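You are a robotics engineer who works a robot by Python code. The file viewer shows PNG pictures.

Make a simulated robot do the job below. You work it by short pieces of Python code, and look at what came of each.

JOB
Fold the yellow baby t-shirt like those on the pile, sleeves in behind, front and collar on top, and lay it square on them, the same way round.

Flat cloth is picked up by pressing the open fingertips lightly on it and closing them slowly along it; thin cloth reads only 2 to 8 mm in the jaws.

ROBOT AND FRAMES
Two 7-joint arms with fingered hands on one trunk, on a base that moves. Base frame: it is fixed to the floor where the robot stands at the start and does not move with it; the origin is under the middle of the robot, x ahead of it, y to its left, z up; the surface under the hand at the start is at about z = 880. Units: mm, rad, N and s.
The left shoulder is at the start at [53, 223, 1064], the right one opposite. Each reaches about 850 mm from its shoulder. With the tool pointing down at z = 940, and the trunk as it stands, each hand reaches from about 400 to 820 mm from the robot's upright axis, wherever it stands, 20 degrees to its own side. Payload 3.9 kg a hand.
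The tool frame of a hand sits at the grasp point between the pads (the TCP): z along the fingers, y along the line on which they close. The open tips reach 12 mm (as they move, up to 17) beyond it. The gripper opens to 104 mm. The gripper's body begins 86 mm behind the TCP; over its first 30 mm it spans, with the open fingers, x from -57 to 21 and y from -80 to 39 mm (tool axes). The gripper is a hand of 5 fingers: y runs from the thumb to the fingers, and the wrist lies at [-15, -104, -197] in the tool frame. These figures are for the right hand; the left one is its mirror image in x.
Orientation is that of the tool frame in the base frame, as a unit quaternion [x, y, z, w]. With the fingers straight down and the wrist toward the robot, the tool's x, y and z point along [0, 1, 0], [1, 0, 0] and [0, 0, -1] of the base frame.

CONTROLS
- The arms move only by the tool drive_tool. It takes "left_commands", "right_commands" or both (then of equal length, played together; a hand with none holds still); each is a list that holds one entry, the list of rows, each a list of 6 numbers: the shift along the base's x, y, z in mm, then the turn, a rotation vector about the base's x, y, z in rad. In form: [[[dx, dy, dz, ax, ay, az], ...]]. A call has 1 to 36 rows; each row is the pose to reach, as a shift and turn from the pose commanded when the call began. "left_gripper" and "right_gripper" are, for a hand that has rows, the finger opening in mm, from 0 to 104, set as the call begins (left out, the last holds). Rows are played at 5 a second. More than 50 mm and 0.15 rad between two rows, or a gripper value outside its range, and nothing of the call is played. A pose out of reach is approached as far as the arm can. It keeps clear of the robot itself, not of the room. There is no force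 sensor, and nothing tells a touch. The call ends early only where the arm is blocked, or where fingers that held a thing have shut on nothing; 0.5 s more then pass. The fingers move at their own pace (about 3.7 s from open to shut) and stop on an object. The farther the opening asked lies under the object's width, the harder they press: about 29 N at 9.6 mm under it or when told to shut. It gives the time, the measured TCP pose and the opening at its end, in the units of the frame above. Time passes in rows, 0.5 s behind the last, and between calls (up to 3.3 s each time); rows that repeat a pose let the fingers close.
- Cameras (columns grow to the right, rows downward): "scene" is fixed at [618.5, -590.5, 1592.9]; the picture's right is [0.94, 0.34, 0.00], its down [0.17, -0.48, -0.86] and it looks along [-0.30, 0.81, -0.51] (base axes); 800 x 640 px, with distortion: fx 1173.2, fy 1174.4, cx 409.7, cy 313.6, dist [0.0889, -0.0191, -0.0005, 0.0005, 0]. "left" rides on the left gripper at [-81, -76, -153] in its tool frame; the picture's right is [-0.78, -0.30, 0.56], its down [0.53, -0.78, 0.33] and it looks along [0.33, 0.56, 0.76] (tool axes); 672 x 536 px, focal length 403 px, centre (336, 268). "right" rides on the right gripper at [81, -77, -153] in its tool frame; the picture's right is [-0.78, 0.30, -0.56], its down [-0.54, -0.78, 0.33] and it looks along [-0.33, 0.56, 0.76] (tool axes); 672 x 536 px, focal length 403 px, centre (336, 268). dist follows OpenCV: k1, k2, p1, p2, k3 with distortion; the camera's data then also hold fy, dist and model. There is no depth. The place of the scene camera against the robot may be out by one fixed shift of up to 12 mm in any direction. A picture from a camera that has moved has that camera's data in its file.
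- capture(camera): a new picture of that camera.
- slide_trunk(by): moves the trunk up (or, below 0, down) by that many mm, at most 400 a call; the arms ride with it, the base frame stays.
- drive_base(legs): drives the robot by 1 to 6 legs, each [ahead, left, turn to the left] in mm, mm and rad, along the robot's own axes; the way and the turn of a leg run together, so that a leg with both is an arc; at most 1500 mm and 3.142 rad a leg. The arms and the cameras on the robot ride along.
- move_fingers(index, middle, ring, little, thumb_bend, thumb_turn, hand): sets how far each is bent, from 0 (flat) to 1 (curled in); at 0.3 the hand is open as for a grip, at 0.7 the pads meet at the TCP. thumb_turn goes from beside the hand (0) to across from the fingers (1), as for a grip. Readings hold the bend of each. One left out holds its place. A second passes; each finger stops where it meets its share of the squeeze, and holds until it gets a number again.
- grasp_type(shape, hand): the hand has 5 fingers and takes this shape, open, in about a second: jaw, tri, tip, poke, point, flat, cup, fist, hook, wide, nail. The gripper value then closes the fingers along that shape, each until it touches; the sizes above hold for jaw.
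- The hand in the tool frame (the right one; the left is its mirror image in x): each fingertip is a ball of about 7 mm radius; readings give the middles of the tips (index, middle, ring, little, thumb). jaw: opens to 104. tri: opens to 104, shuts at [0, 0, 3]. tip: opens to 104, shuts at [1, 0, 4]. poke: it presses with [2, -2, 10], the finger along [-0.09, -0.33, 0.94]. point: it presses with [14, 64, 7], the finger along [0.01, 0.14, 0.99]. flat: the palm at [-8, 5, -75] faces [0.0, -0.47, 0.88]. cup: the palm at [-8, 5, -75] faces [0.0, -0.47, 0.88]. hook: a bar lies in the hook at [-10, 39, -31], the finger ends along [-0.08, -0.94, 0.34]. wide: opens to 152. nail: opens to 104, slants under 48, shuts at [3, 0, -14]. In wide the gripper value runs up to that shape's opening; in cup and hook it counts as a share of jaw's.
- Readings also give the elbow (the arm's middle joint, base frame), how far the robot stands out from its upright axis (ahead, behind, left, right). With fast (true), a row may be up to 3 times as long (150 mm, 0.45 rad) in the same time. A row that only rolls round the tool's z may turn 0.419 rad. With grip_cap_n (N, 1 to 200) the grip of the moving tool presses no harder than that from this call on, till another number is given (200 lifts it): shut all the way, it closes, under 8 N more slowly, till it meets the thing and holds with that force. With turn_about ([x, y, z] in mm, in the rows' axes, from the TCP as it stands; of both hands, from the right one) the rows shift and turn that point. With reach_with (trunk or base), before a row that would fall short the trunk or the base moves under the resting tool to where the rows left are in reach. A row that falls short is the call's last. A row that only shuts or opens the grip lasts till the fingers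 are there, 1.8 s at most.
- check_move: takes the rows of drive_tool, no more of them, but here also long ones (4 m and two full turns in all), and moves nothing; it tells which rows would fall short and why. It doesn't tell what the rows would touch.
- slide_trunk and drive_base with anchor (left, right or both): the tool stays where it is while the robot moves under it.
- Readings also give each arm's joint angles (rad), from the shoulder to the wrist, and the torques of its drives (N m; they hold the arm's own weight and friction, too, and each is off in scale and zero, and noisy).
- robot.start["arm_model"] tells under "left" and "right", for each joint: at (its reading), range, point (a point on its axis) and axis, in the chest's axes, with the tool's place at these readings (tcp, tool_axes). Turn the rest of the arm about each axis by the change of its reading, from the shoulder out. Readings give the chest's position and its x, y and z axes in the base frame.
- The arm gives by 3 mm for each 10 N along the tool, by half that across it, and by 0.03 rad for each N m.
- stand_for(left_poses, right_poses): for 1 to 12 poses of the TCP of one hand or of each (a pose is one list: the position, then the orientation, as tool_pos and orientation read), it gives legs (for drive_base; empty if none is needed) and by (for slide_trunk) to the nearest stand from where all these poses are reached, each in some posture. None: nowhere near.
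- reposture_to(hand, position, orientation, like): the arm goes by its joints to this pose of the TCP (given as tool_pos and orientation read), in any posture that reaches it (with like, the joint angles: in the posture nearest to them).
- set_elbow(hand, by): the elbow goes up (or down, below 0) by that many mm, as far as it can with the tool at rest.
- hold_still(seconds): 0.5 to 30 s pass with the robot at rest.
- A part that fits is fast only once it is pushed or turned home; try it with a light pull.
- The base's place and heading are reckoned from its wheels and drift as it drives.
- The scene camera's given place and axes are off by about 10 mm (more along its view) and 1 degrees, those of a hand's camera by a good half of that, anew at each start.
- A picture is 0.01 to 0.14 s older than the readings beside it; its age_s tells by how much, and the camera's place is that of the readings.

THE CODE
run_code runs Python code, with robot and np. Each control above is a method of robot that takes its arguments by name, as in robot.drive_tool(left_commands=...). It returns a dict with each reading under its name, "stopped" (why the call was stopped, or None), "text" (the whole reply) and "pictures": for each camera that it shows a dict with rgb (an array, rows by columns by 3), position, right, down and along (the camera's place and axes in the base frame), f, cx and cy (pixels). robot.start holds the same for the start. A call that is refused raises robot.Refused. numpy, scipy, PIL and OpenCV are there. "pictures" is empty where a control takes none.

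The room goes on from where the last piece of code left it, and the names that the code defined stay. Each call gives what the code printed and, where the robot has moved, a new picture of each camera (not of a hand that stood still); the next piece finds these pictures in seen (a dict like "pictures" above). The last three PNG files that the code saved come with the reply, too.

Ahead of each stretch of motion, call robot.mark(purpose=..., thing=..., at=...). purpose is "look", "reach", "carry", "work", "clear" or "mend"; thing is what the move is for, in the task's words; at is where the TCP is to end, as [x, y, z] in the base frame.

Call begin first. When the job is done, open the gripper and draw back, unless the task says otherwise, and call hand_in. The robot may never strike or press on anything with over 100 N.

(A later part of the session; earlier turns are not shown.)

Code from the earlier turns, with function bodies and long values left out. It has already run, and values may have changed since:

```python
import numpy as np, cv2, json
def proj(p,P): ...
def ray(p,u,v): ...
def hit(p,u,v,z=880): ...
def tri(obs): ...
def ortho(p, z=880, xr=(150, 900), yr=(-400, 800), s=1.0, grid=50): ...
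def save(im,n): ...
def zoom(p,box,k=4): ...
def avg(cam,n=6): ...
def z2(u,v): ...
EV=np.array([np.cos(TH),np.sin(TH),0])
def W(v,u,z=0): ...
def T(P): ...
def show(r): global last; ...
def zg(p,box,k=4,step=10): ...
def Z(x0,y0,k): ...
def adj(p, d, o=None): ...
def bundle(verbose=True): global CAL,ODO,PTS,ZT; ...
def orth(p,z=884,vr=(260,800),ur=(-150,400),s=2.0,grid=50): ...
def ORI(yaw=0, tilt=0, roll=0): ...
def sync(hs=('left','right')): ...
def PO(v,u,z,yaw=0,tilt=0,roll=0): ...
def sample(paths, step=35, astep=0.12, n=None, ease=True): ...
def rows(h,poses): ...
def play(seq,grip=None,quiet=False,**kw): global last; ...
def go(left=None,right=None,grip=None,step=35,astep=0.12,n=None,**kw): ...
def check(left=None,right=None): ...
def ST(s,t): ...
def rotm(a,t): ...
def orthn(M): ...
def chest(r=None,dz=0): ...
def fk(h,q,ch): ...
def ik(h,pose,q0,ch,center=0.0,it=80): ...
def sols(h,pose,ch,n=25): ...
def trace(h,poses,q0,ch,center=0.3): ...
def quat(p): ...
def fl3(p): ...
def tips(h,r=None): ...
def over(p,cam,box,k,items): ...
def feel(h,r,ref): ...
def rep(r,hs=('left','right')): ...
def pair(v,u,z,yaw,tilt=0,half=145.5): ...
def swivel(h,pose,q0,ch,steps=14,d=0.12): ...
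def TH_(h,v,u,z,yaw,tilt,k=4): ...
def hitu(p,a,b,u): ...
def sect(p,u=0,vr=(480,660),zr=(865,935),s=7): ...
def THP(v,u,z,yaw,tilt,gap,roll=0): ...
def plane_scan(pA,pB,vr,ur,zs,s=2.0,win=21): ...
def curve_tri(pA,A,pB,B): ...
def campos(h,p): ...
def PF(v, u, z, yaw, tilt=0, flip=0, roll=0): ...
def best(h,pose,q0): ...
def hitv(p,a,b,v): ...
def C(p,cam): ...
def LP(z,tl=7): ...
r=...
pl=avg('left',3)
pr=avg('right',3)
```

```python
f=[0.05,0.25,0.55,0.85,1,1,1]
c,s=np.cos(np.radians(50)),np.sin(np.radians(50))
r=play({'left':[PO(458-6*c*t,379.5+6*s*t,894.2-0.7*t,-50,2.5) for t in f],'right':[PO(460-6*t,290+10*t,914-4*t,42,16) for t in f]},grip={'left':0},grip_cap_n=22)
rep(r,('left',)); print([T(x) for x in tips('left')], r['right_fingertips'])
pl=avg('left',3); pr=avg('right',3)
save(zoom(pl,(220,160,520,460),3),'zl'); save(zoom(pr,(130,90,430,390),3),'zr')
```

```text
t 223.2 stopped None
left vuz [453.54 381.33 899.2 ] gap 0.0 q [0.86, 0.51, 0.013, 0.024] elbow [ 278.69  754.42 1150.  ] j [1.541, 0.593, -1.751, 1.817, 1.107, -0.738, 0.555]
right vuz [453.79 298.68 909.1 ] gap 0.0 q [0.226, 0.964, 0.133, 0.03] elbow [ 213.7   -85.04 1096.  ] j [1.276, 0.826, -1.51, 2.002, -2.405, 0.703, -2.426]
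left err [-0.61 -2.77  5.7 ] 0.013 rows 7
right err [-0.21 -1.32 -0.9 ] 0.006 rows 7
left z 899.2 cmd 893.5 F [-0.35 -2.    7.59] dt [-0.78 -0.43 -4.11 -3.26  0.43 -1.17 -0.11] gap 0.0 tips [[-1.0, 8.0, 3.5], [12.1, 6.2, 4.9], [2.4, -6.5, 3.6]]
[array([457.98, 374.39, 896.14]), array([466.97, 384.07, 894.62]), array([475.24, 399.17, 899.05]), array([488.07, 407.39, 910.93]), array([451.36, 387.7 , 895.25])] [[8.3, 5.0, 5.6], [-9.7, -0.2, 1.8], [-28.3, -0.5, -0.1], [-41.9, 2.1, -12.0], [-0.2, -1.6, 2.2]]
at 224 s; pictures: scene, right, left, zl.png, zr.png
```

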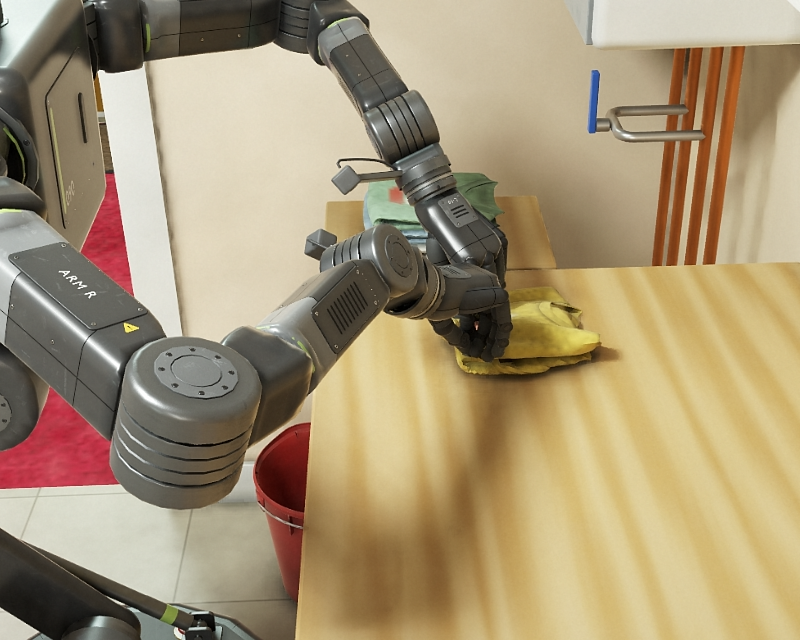

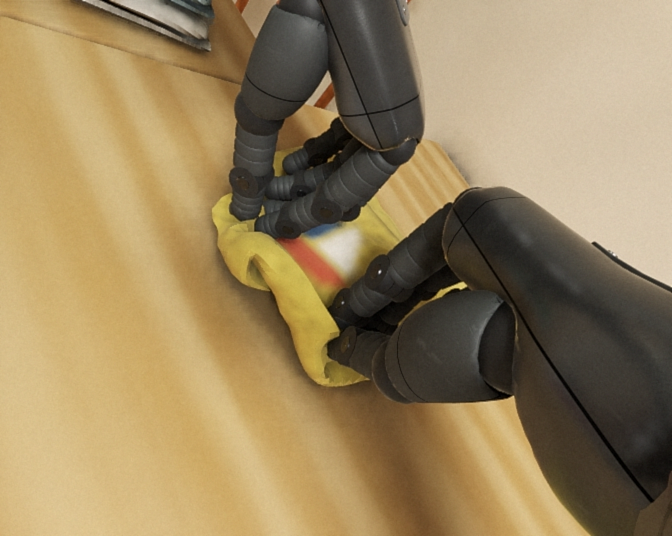

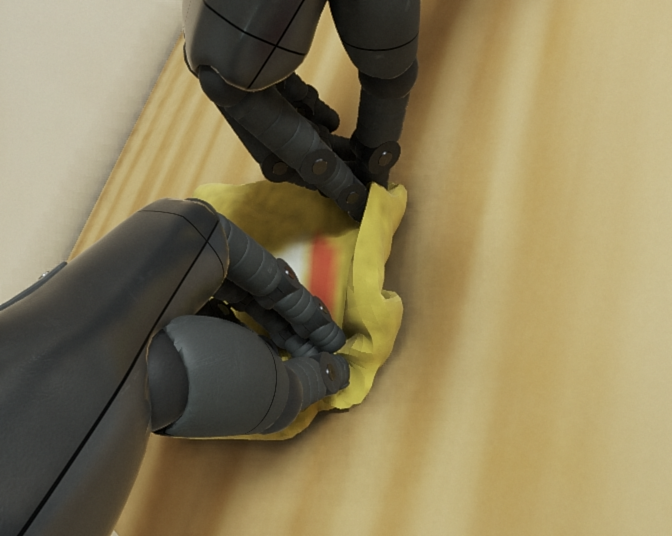

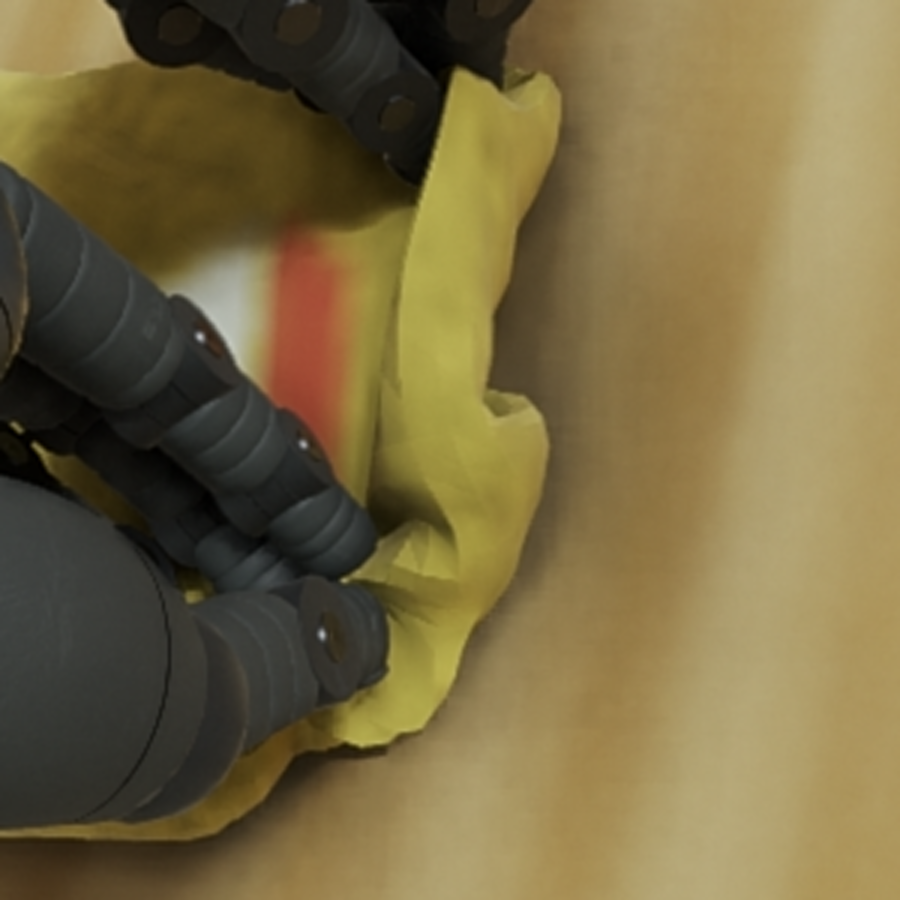

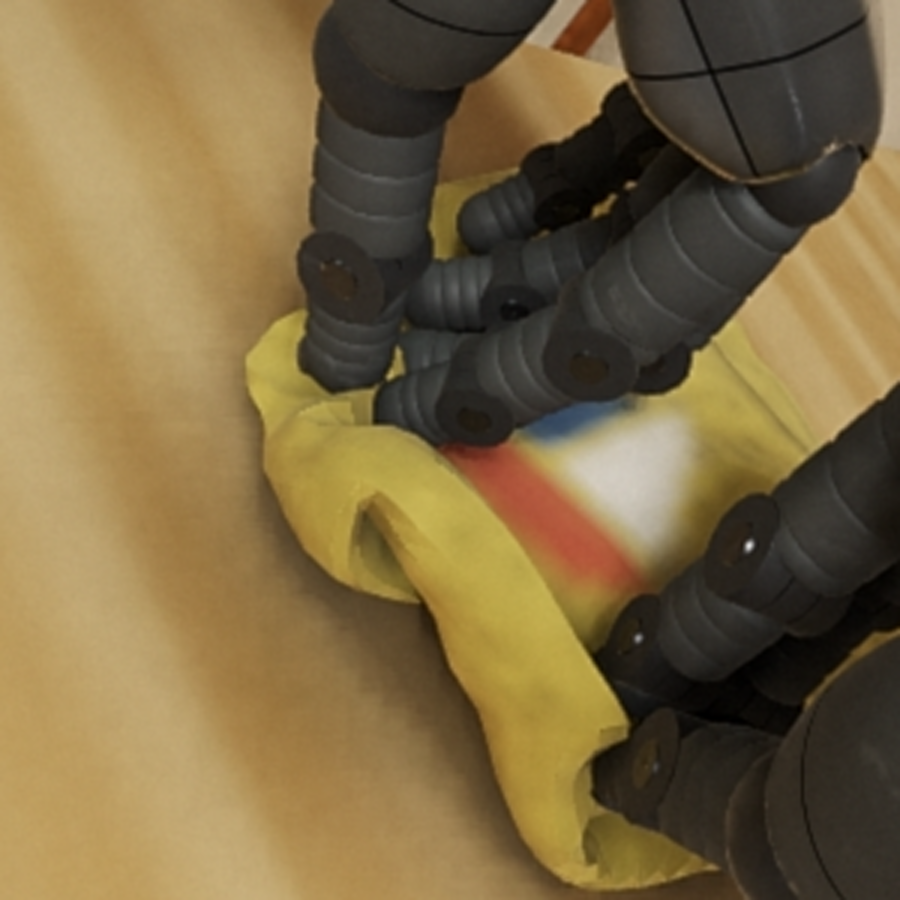

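```python
robot.mark(purpose='mend',thing="the folded yellow t-shirt: hang it taut from its fold corners to open the pleat",at=fl3(W(520,400,1110)))
r=play({'left':[PO(454,385,903,-49,3),PO(457,389,917,-47,5),PO(464,393,935,-45,7),PO(474,396,955,-43,9)],'right':[PO(454,298,912,42,16),PO(457,294,921,42,15),PO(464,289,936,42,14),PO(474,286,955,42,13)]})
print(r['left_fingertips'], r['right_fingertips'])
pl=avg('left',2); pr=avg('right',2); ps=avg('scene',4)
save(zoom(pl,(220,100,560,480),3),'zl'); save(zoom(pr,(130,70,430,450),3),'zr')
```

```text
t 225.3 stopped None
left vuz [472.88 395.59 955.4 ] gap 0.0 q [0.824, 0.562, 0.042, 0.066] elbow [ 266.59  775.38 1167.  ] j [1.6, 0.668, -1.684, 1.89, 1.037, -0.777, 0.712]
right vuz [474.69 286.27 954.7 ] gap 0.0 q [0.227, 0.967, 0.11, 0.025] elbow [ 223.54  -84.65 1131.  ] j [1.433, 0.826, -1.511, 1.95, -2.138, 0.759, -2.569]
left err [-1.12 -0.41  0.4 ] 0.006 rows 4
right err [ 0.69  0.27 -0.3 ] 0.003 rows 4
[[-2.8, 8.3, 4.1], [12.2, 6.0, 5.1], [28.1, 0.1, 0.1], [43.2, 2.6, -11.7], [2.4, -6.5, 3.6]] [[8.1, 5.9, 4.6], [-9.7, -0.2, 1.8], [-28.3, -0.5, -0.1], [-41.9, 2.1, -12.0], [0.0, -1.4, 1.9]]
at 225 s; pictures: scene, right, left, zl.png, zr.png
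```

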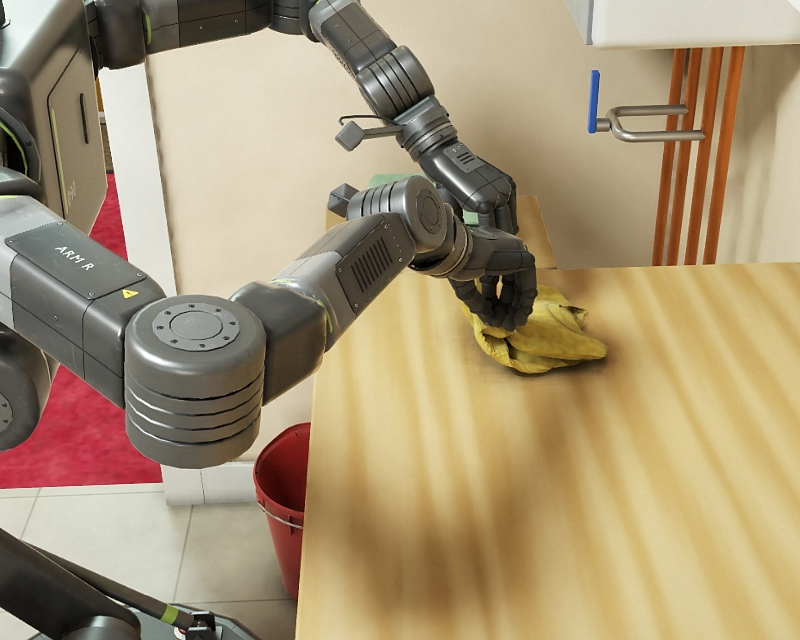

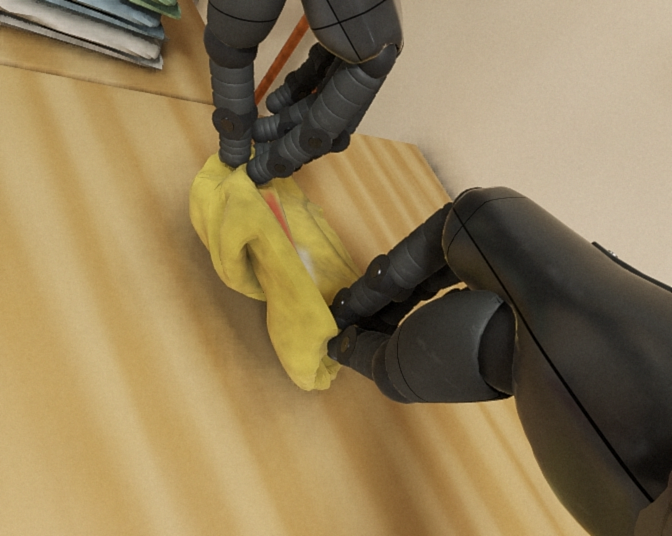

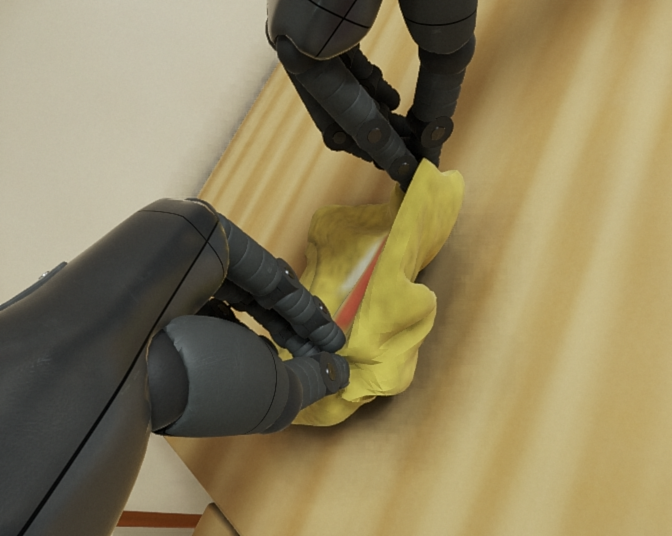

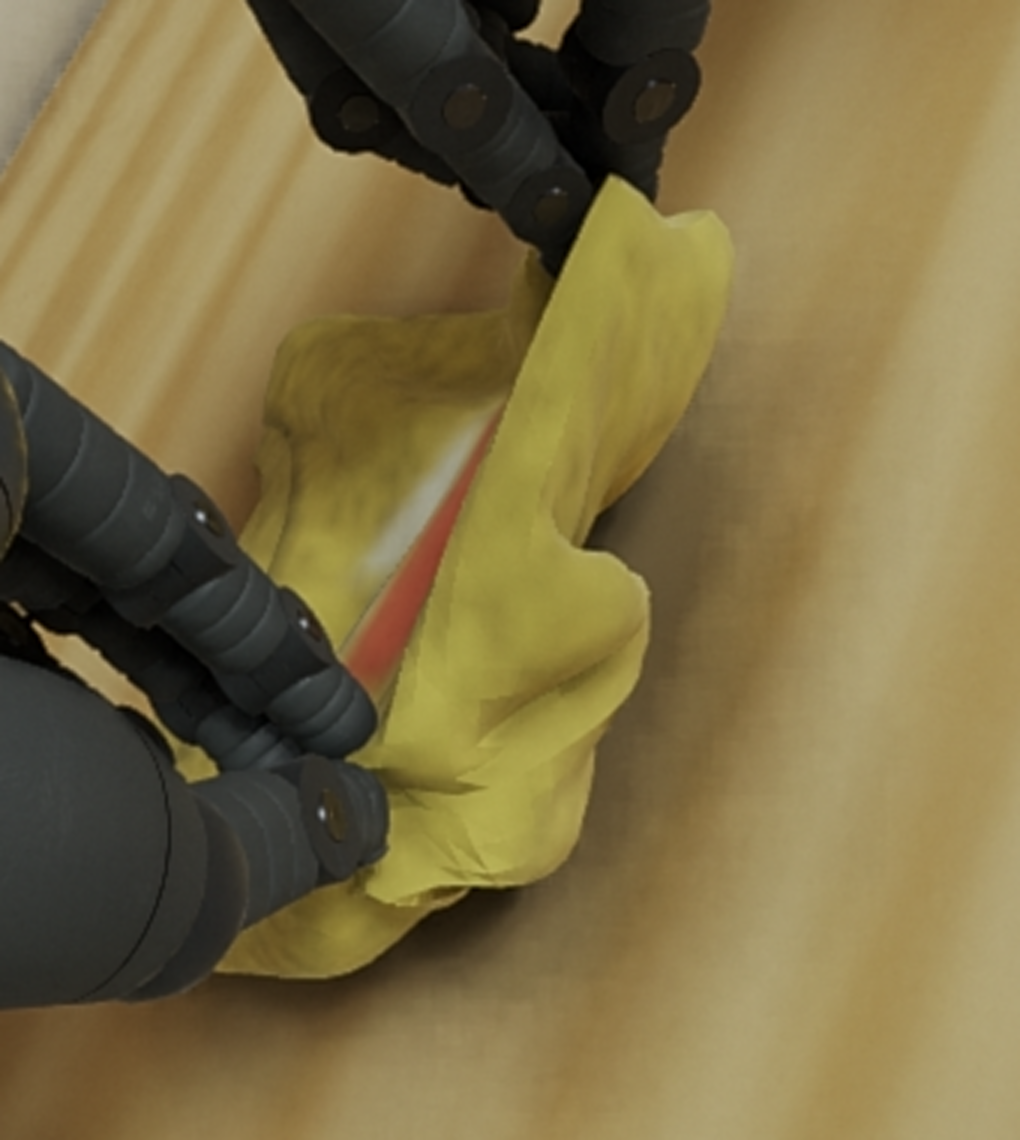

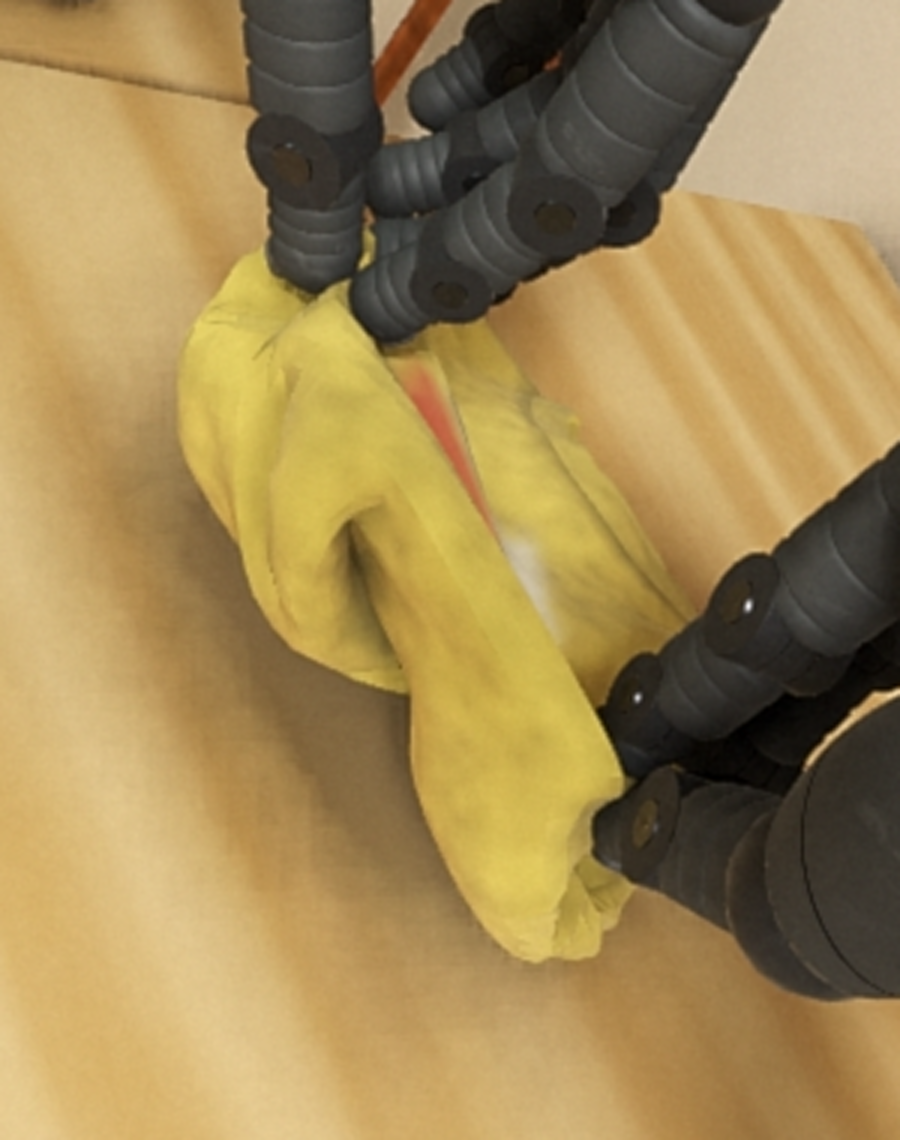

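```python
Lw=[PO(505,396,1005,-42,11),PO(528,396,1065,-42,12),PO(530,396,1125,-42,12)]
Rw=[PO(505,286,1005,42,12),PO(528,286,1065,42,12),PO(530,286,1125,42,12)]
r=go(left=Lw,right=Rw,step=28)
print(r['left_fingertips'], r['right_fingertips'])
pl=avg('left',2); pr=avg('right',2); ps=avg('scene',4)
save(zoom(pl,(260,100,600,536),2.5),'zl'); save(zoom(pr,(90,100,430,536),2.5),'zr'); save(zoom(ps,(420,110,680,400),4),'zs')
```

```text
t 227.5 stopped None
left vuz [ 528.63  395.04 1125.9 ] gap 0.0 q [0.816, 0.568, 0.058, 0.087] elbow [ 270.15  754.59 1244.  ] j [1.862, 0.593, -1.541, 1.635, 1.475, -0.922, 0.422]
right vuz [ 529.84  285.85 1125.  ] gap 0.0 q [0.227, 0.968, 0.101, 0.025] elbow [ 252.08  -50.81 1216.  ] j [1.758, 0.689, -1.398, 1.648, -1.656, 1.0, -2.859]
left err [-1.37 -0.96  0.9 ] 0.004 rows 8
right err [-0.16 -0.15  0.  ] 0.003 rows 8
[[-2.8, 8.3, 4.1], [12.2, 6.0, 5.1], [28.1, 0.1, 0.1], [43.2, 2.6, -11.7], [2.4, -6.5, 3.6]] [[8.1, 5.9, 4.6], [-9.7, -0.2, 1.8], [-28.3, -0.5, -0.1], [-41.9, 2.1, -12.0], [0.0, -1.4, 1.9]]
at 229 s; pictures: scene, right, left, zl.png, zr.png, zs.png
```

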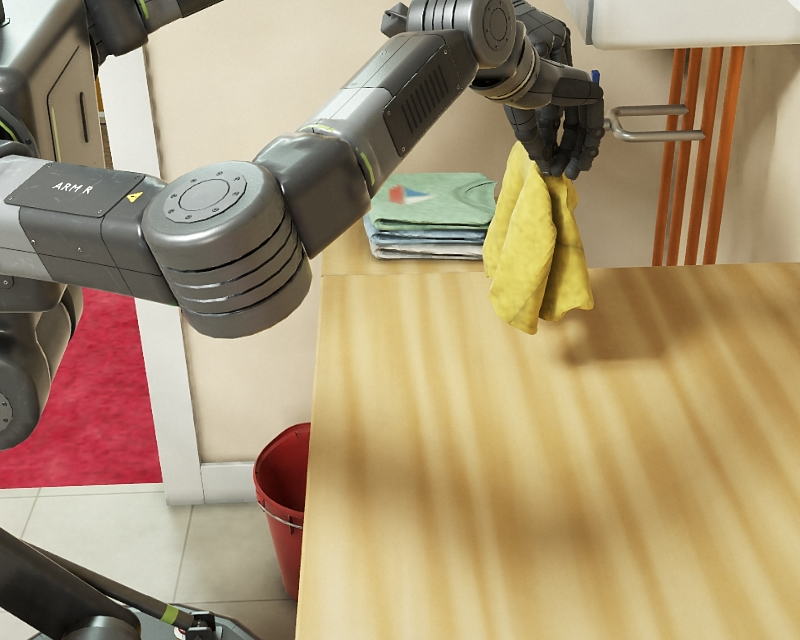

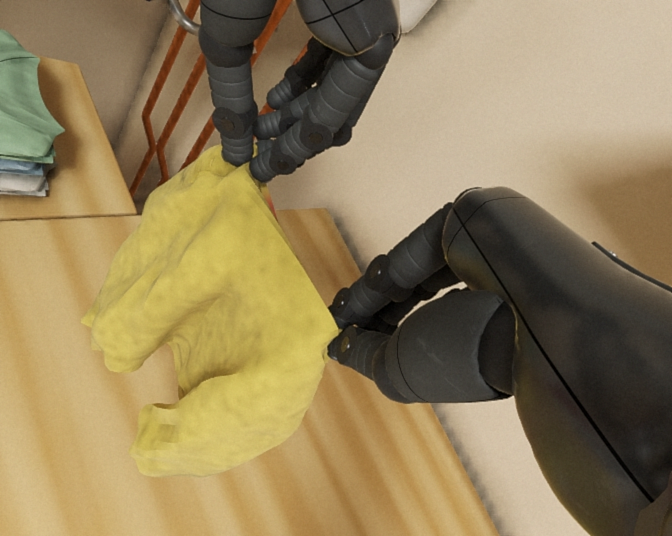

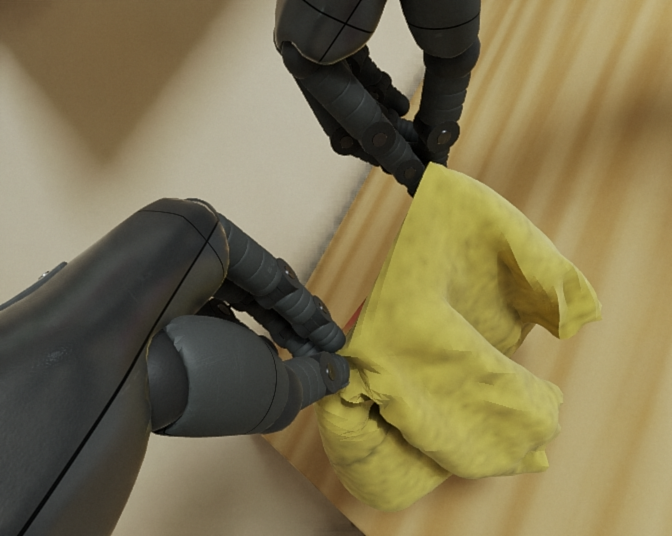

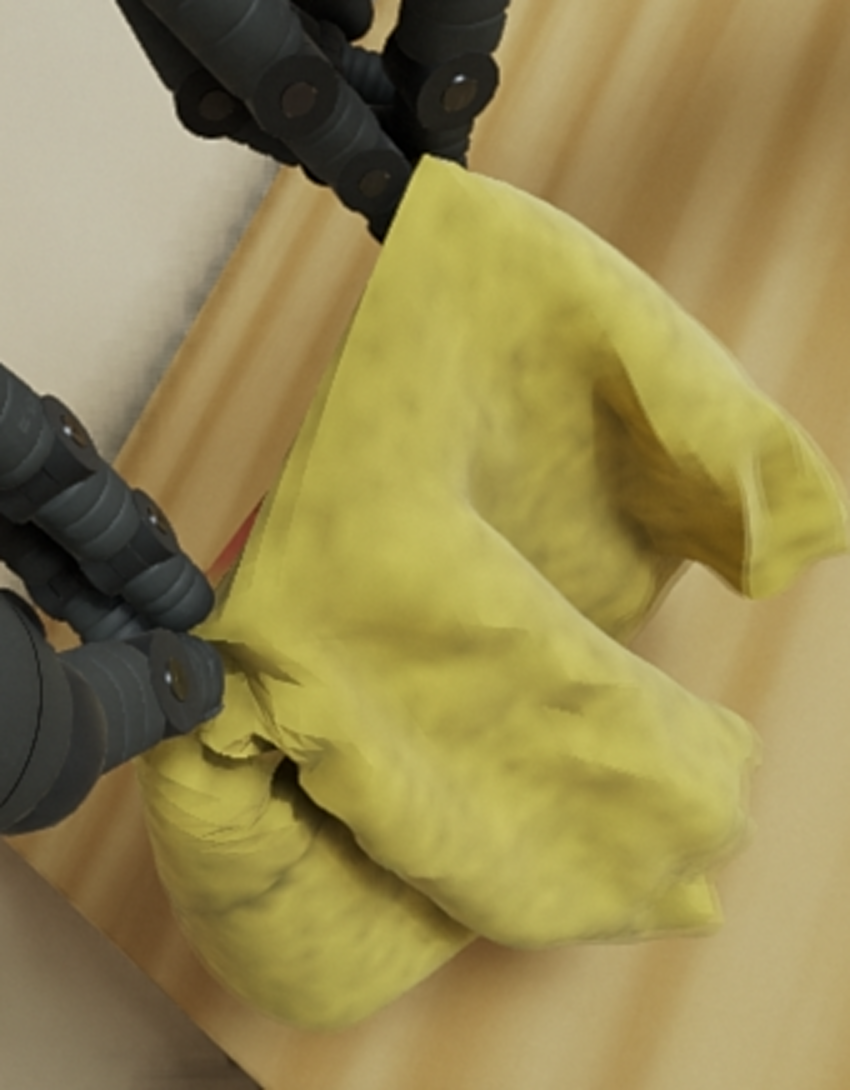

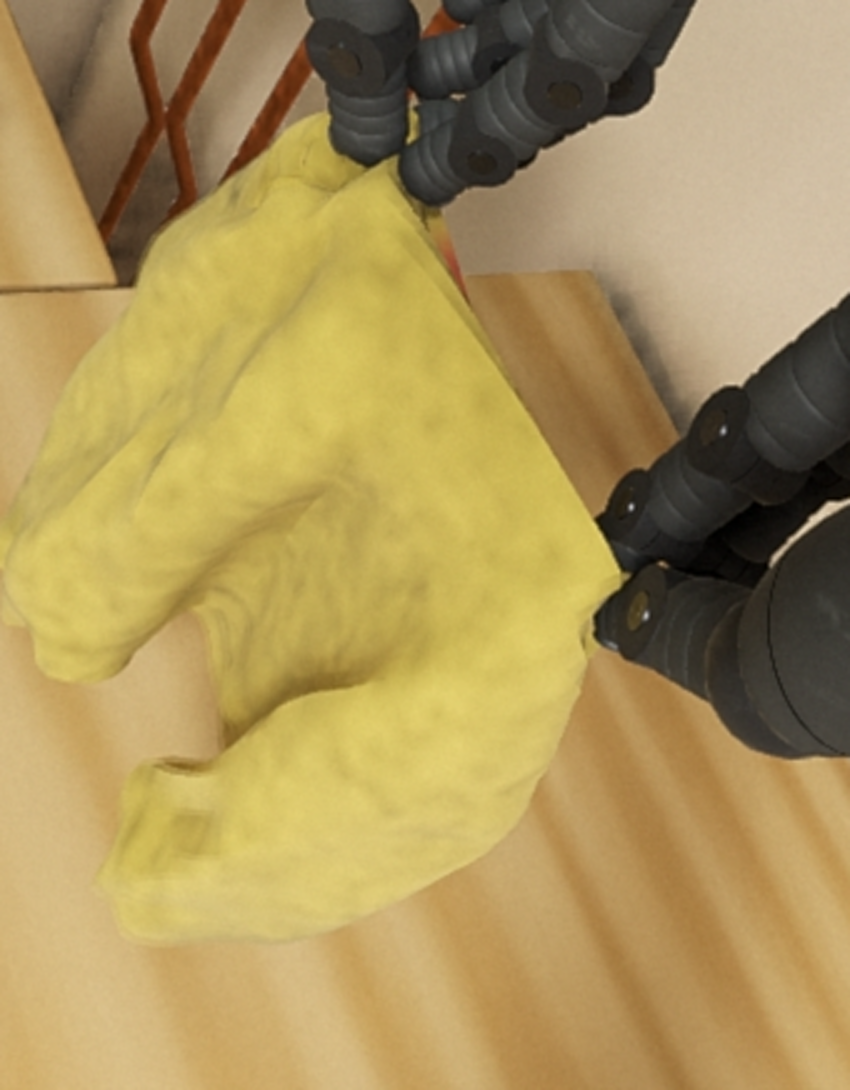

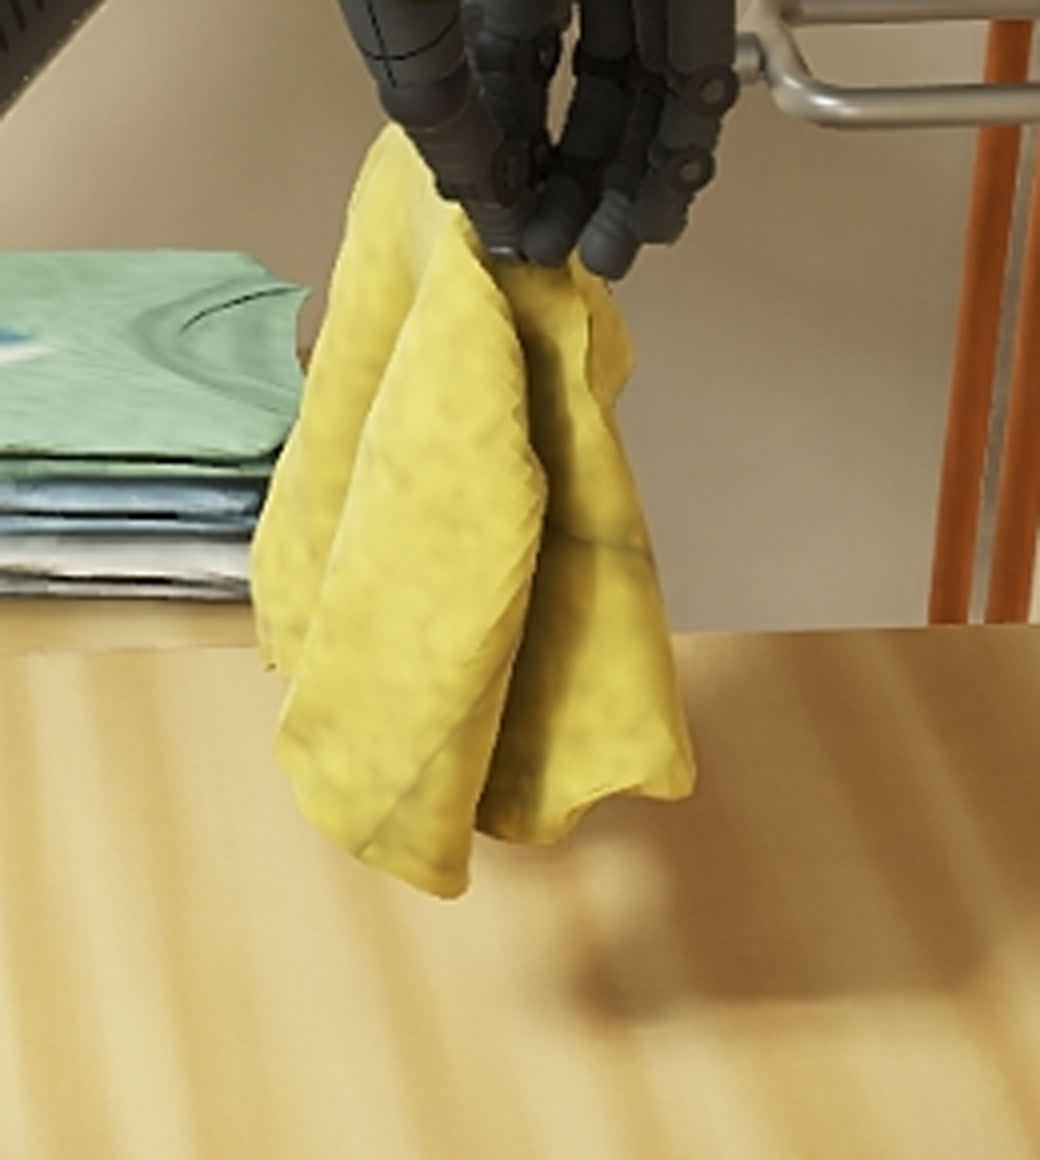

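```python
pl=avg('left',4); pr=avg('right',4); ps=avg('scene',6)
L=C(pl,'left');Rr=C(pr,'right');S=C(ps,'scene')
zs=Z(420,110,4); zl_=Z(260,100,2.5); zr_=Z(90,100,2.5)
for nm,p in [('hem low',(450,897)),('hem r front',(278,738)),('hem seam',(360,853)),('hem left',(270,668)),('chest a',(690,795)),('chest b',(545,843)),('armhole',(600,543))]:
    print(nm,[hitu(S,*zs(*p),u).round() for u in (260,280,300,340,400)])
for nm,o in [('r lobe tip',[(L,*zl_(750,597)),(Rr,*zr_(135,765))]),('r lobe front',[(L,*zl_(848,545)),(Rr,*zr_(100,885))]),('l lobe tip',[(L,*zl_(755,745)),(Rr,*zr_(75,680))]),('l lobe corner',[(L,*zl_(718,925)),(Rr,82,320)]),('valley',[(L,*zl_(690,562)),(Rr,*zr_(222,750))])]:
    X,e=tri(o);print(nm,T(X),e)
save(zoom(ps,(420,110,680,400),4),'zs')
```

```text
hem low [array([517., 260., 947.]), array([520., 280., 935.]), array([523., 300., 922.]), array([530., 340., 897.]), array([539., 400., 860.])]
hem r front [array([471., 260., 997.]), array([473., 280., 985.]), array([476., 300., 974.]), array([480., 340., 951.]), array([487., 400., 916.])]
hem seam [array([493., 260., 961.]), array([496., 280., 949.]), array([499., 300., 937.]), array([504., 340., 913.]), array([512., 400., 876.])]
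hem left [array([ 469.,  260., 1017.]), array([ 471.,  280., 1006.]), array([473., 300., 995.]), array([478., 340., 973.]), array([484., 400., 940.])]
chest a [array([578., 260., 975.]), array([583., 280., 963.]), array([587., 300., 952.]), array([595., 340., 928.]), array([608., 400., 892.])]
chest b [array([541., 260., 962.]), array([545., 280., 950.]), array([549., 300., 938.]), array([556., 340., 914.]), array([567., 400., 878.])]
armhole [array([ 551.,  260., 1049.]), array([ 555.,  280., 1039.]), array([ 558.,  300., 1029.]), array([ 566.,  340., 1008.]), array([577., 400., 976.])]
r lobe tip [490.94 311.99 976.55] [array([0.5, 0.2]), array([ 0.5, -0.2])]
r lobe front [475.9  288.62 969.8 ] [array([-0.1, -0. ]), array([-0.1,  0. ])]
l lobe tip [488.81 343.97 951.8 ] [array([-5.3, -2.7]), array([-5.4,  1.7])]
l lobe corner [482.47 391.28 943.13] [array([-1.8, -1. ]), array([-1.7,  0.5])]
valley [510.28 306.73 977.62] [array([-2.5, -1.1]), array([-2.6,  1. ])]
at 229 s; pictures: zs.png
```

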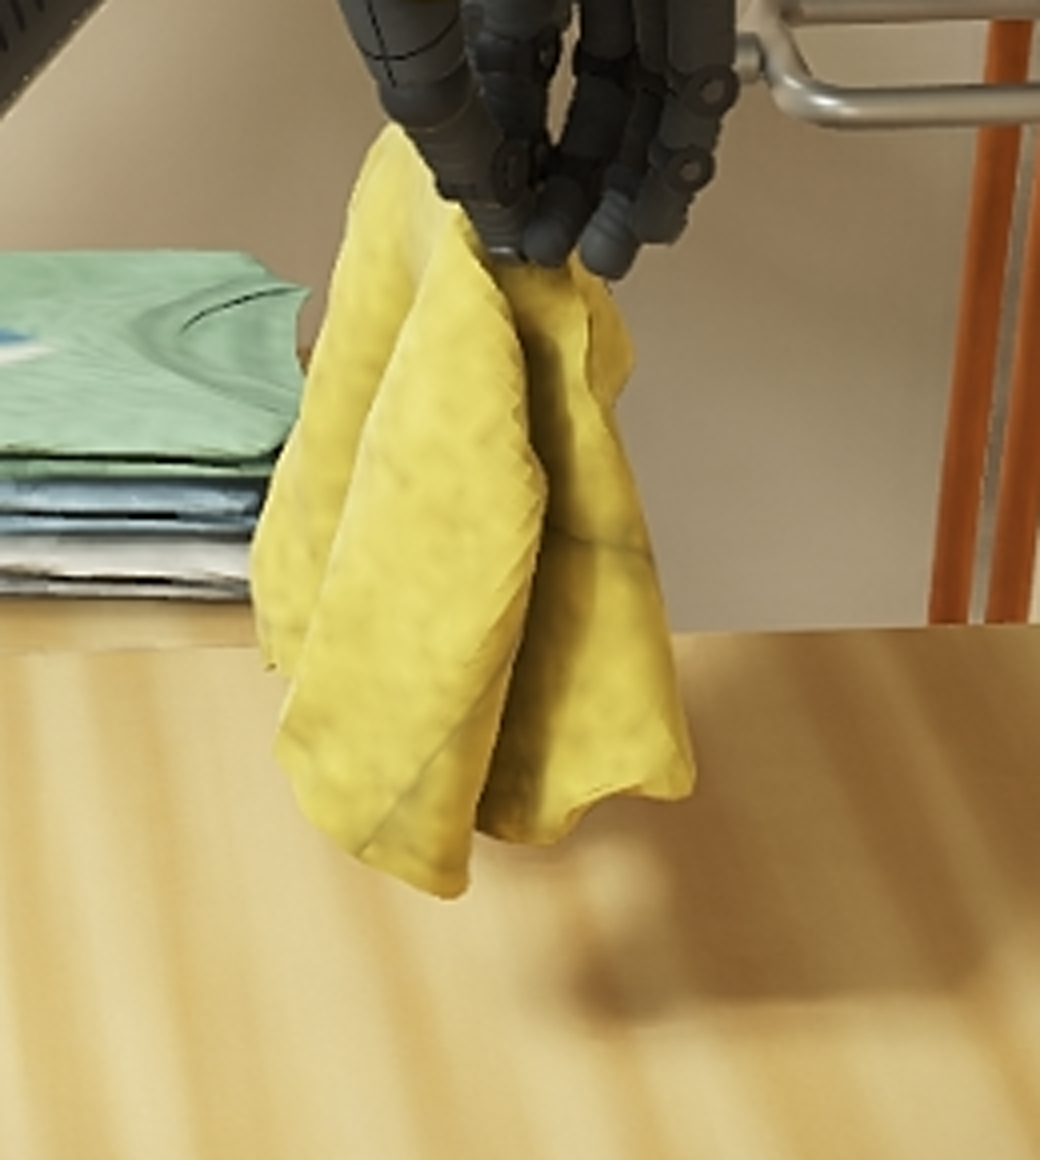

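```python
ch=chest(); qL=np.array(last['left_joint angles']); qR=np.array(last['right_joint angles'])
chB=(ch[0]-150*EV,ch[1])
def pair(v,z,yaw=42,tilt=10,uc=341,sep=110): return PO(v,uc+sep/2,z,-yaw,tilt),PO(v,uc-sep/2,z,yaw,tilt)
P_=[pair(380,1125),pair(280,1120),pair(222,1090),pair(218,1000),pair(222,935),pair(290,925,40,8),pair(430,920,38,4),pair(480,920,38,4)]
trace('left',[p[0] for p in P_],qL,chB,center=0.05); trace('right',[p[1] for p in P_],qR,chB,center=0.05)
print('edge grip')
for tl in (50,65):
    a,b=pair(280,885,26,tl,sep=116)
    print(tl,'L',[(np.round(q,2),T(el).round(),round(m,2)) for q,el,m in sols('left',a,chB,12)])
    print(tl,'R',[(np.round(q,2),T(el).round(),round(m,2)) for q,el,m in sols('right',b,chB,12)])
Rr=C(pr,'right');S=C(ps,'scene')
print([T(hit(S,*p,881)) for p in [(321,280),(313,400),(302,560)]])
```

```text
left [ 380.  396. 1125.] [ 1.85  0.58 -1.51  1.6   1.49 -0.98  0.39] err 0.0 elbow [ 126.  748. 1242.] m 0.91
   left [ 280.  396. 1120.] [ 1.89  0.71 -1.49  2.01  1.38 -1.05  0.7 ] err 0.0 elbow [ 100.  785. 1248.] m 0.51
   left [ 222.  396. 1090.] [ 1.86  0.76 -1.5   2.24  1.25 -1.08  0.91] err 0.0 elbow [  91.  798. 1238.] m 0.27
   left [ 218.  396. 1000.] [ 1.65  0.77 -1.61  2.31  0.92 -1.02  1.01] err 0.0 elbow [  97.  800. 1184.] m 0.21
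   left [222. 396. 935.] [ 1.47  0.77 -1.65  2.27  0.7  -0.97  1.03] err 0.0 elbow [  96.  799. 1137.] m 0.24
   left [290. 396. 925.] [ 1.48  0.69 -1.64  2.01  0.84 -0.89  0.88] err 0.0 elbow [ 111.  780. 1137.] m 0.5
   left [430. 396. 920.] [ 1.52  0.45 -1.63  1.36  1.26 -0.77  0.39] err 0.0 elbow [ 151.  709. 1146.] m 0.85
   left [480. 396. 920.] [ 1.49  0.33 -1.56  1.07  1.4  -0.78  0.13] err 0.0 elbow [ 163.  671. 1136.] m 0.73
   right [ 380.  286. 1125.] [ 1.78  0.67 -1.41  1.62 -1.63  1.03 -2.87] err 0.0 elbow [ 108.  -47. 1221.] m 0.13
   right [ 280.  286. 1120.] [ 1.83  0.83 -1.42  2.03 -1.71  1.07 -2.58] err 0.0 elbow [  72.  -88. 1226.] m 0.42
   right [ 222.  286. 1090.] [ 1.81  0.91 -1.44  2.27 -1.81  1.06 -2.4 ] err 0.0 elbow [  53. -106. 1218.] m 0.25
   right [ 218.  286. 1000.] [ 1.62  0.93 -1.57  2.33 -2.14  0.96 -2.29] err 0.0 elbow [  53. -111. 1175.] m 0.18
   right [222. 286. 935.] [ 1.46  0.92 -1.64  2.3  -2.37  0.88 -2.26] err 0.0 elbow [  53. -109. 1138.] m 0.22
   right [290. 286. 925.] [ 1.5   0.82 -1.66  2.04 -2.23  0.81 -2.38] err 0.0 elbow [  79.  -85. 1144.] m 0.48
   right [430. 286. 920.] [ 1.57  0.53 -1.71  1.39 -1.76  0.71 -2.86] err 0.0 elbow [ 134.  -10. 1159.] m 0.15
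   right [480. 286. 920.] [ 1.55  0.41 -1.68  1.09 -1.58  0.72 -2.98] err 45.2 elbow [ 151.   29. 1152.] m 0.02
edge grip
50 L [(array([ 0.33,  0.64, -0.98,  2.09, -0.74, -0.65,  1.32]), array([-62., 770., 916.]), np.float64(0.43)), (array([ 0.01,  0.33, -0.54,  2.09, -0.27, -0.41,  0.52]), array([-145.,  685.,  860.]), np.float64(0.43))]
50 R [(array([ 0.3 ,  0.77, -0.92,  2.11, -0.76, -0.56,  1.42]), array([-83., -75., 938.]), np.float64(0.4)), (array([-0.06,  0.36, -0.38,  2.11,  0.13, -0.35,  0.16]), array([-170.,   34.,  863.]), np.float64(0.4)), (array([ 0.03,  0.53, -0.54,  2.11, -0.31, -0.37,  0.75]), array([-143.,  -14.,  884.]), np.float64(0.4))]
65 L [(array([-0.14,  0.14, -0.36,  1.93, -0.6 ,  0.08,  0.67]), array([-192.,  627.,  850.]), np.float64(0.54)), (array([ 0.31,  0.63, -1.06,  1.93, -1.47, -0.67,  1.97]), array([-69., 768., 912.]), np.float64(0.58)), (array([-0.18,  0.01, -0.26,  1.93,  1.86, -0.21, -1.87]), array([-206.,  587.,  850.]), np.float64(0.41))]
65 R [(array([-0.15,  0.25, -0.3 ,  1.95, -0.64,  0.12,  0.83]), array([-198.,   68.,  856.]), np.float64(0.56)), (array([ 0.34,  0.78, -1.09,  1.95, -1.52, -0.69,  2.13]), array([-76., -75., 941.]), np.float64(0.56)), (array([-0.19,  0.08, -0.16,  1.95,  1.87, -0.28, -1.78]), array([-212.,  121.,  850.]), np.float64(0.48))]
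[array([287.87, 512.39, 881.  ]), array([284.97, 249.66, 881.  ]), array([282.18,   4.65, 881.  ])]
at 229 s; pictures: none, as the robot has not moved
```

```python
robot.mark(purpose='mend',thing="the folded yellow t-shirt: draw it face down over the table edge to iron out the wave",at=fl3(W(425,341,920)))
r=robot.drive_base(legs=[[-150,0,0]]); show(r); sync(); print(r['robot x, y, heading'], T(r['chest position']))
print(r['left_fingertips'], r['right_fingertips'])
ps=avg('scene',3)
save(over(ps,'scene',(280,60,560,380),3,[(P,7,(255,0,0)) for h in('left','right') for P in tips(h)]),'ov')
```

```text
t 231.4 stopped None
left vuz [ 378.62  396.72 1126.  ] gap 0.0 q [0.816, 0.568, 0.058, 0.087] elbow [ 120.11  756.18 1244.  ] j [1.862, 0.593, -1.541, 1.634, 1.475, -0.922, 0.421]
right vuz [ 379.85  287.31 1125.  ] gap 0.0 q [0.227, 0.968, 0.101, 0.025] elbow [ 100.74  -49.77 1216.  ] j [1.758, 0.689, -1.398, 1.648, -1.656, 0.998, -2.859]
[-305.2, 275.2, 0.373] [-194.93  369.13 1177.5 ]
[[-2.8, 8.3, 4.1], [12.2, 6.0, 5.1], [28.1, 0.1, 0.1], [43.2, 2.6, -11.7], [2.4, -6.5, 3.6]] [[8.1, 5.9, 4.6], [-9.7, -0.2, 1.8], [-28.3, -0.5, -0.1], [-41.9, 2.1, -12.0], [0.0, -1.4, 1.9]]
at 233 s; pictures: scene, right, left, ov.png
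```

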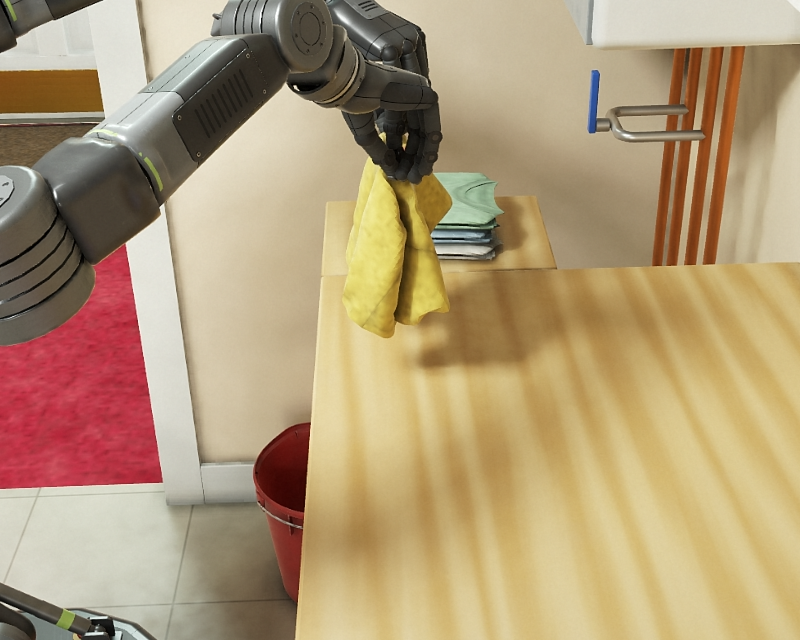

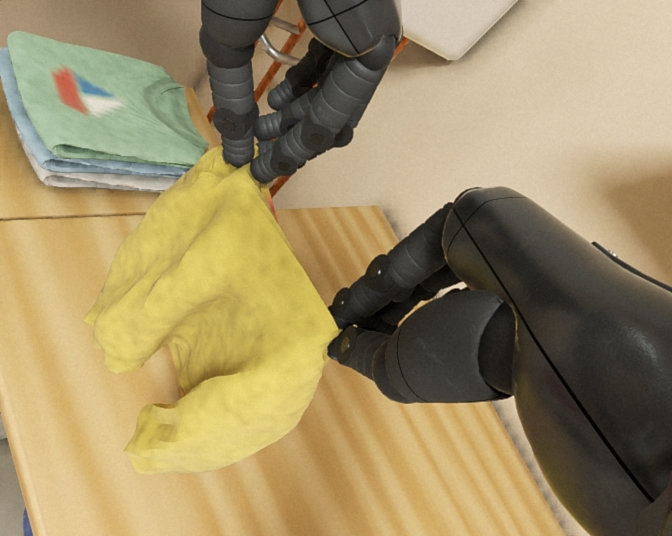

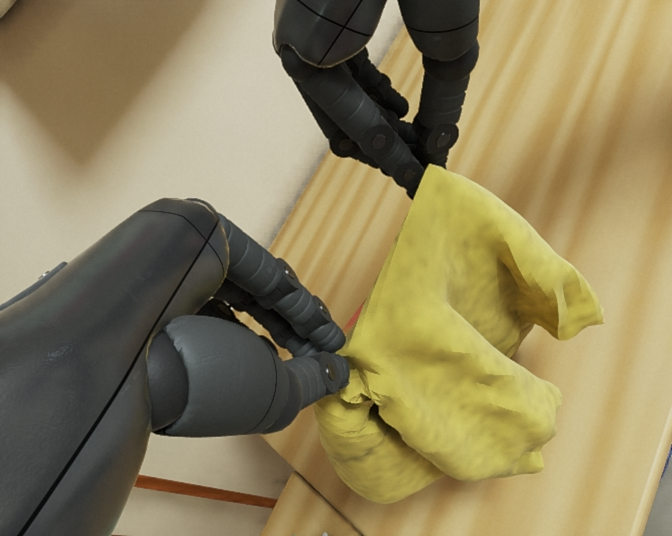

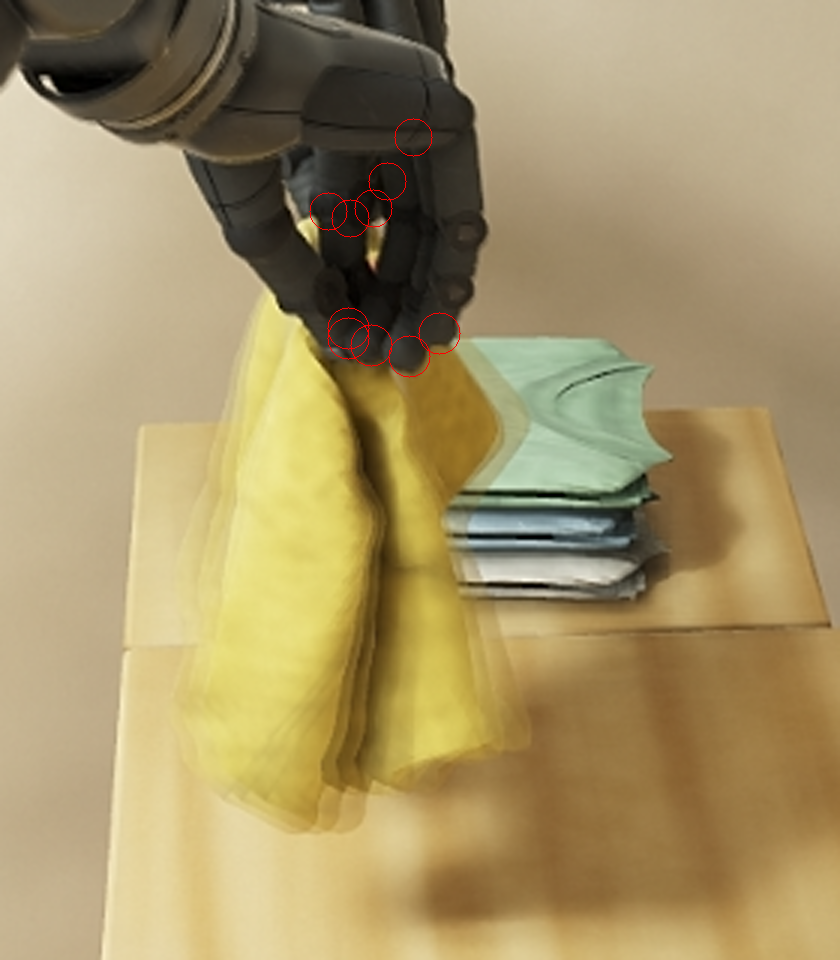

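```python
P_=[pair(300,1122),pair(228,1085),pair(216,1005),pair(228,940,42,9),pair(290,924,41,7),pair(345,922,39,5)]
r=go(left=[p[0] for p in P_],right=[p[1] for p in P_],step=26)
print(r['left_fingertips'], r['right_fingertips'])
ps=r['pictures'].get('scene') or robot.capture(camera='scene')['pictures']['scene']
save(zoom(ps,(240,250,460,470),5),'zs')
```

```text
t 239.0 stopped None
left vuz [343.6  395.27 923.3 ] gap 0.0 q [0.805, 0.591, 0.027, 0.035] elbow [ 131.26  751.74 1172.  ] j [1.621, 0.578, -1.787, 1.766, 1.035, -0.763, 0.778]
right vuz [343.61 286.56 922.9 ] gap 0.0 q [0.253, 0.967, 0.041, 0.011] elbow [  98.15  -56.28 1143.  ] j [1.499, 0.714, -1.627, 1.792, -2.049, 0.808, -2.58]
left err [-1.4  -0.73  1.3 ] 0.003 rows 18
right err [-1.39  0.56  0.9 ] 0.002 rows 18
[[-2.8, 8.3, 4.1], [12.2, 6.0, 5.1], [28.1, 0.1, 0.1], [43.2, 2.6, -11.7], [2.4, -6.5, 3.6]] [[8.1, 5.9, 4.6], [-9.7, -0.2, 1.8], [-28.3, -0.5, -0.1], [-41.9, 2.1, -12.0], [0.0, -1.4, 1.9]]
at 240 s; pictures: scene, right, left, zs.png
```

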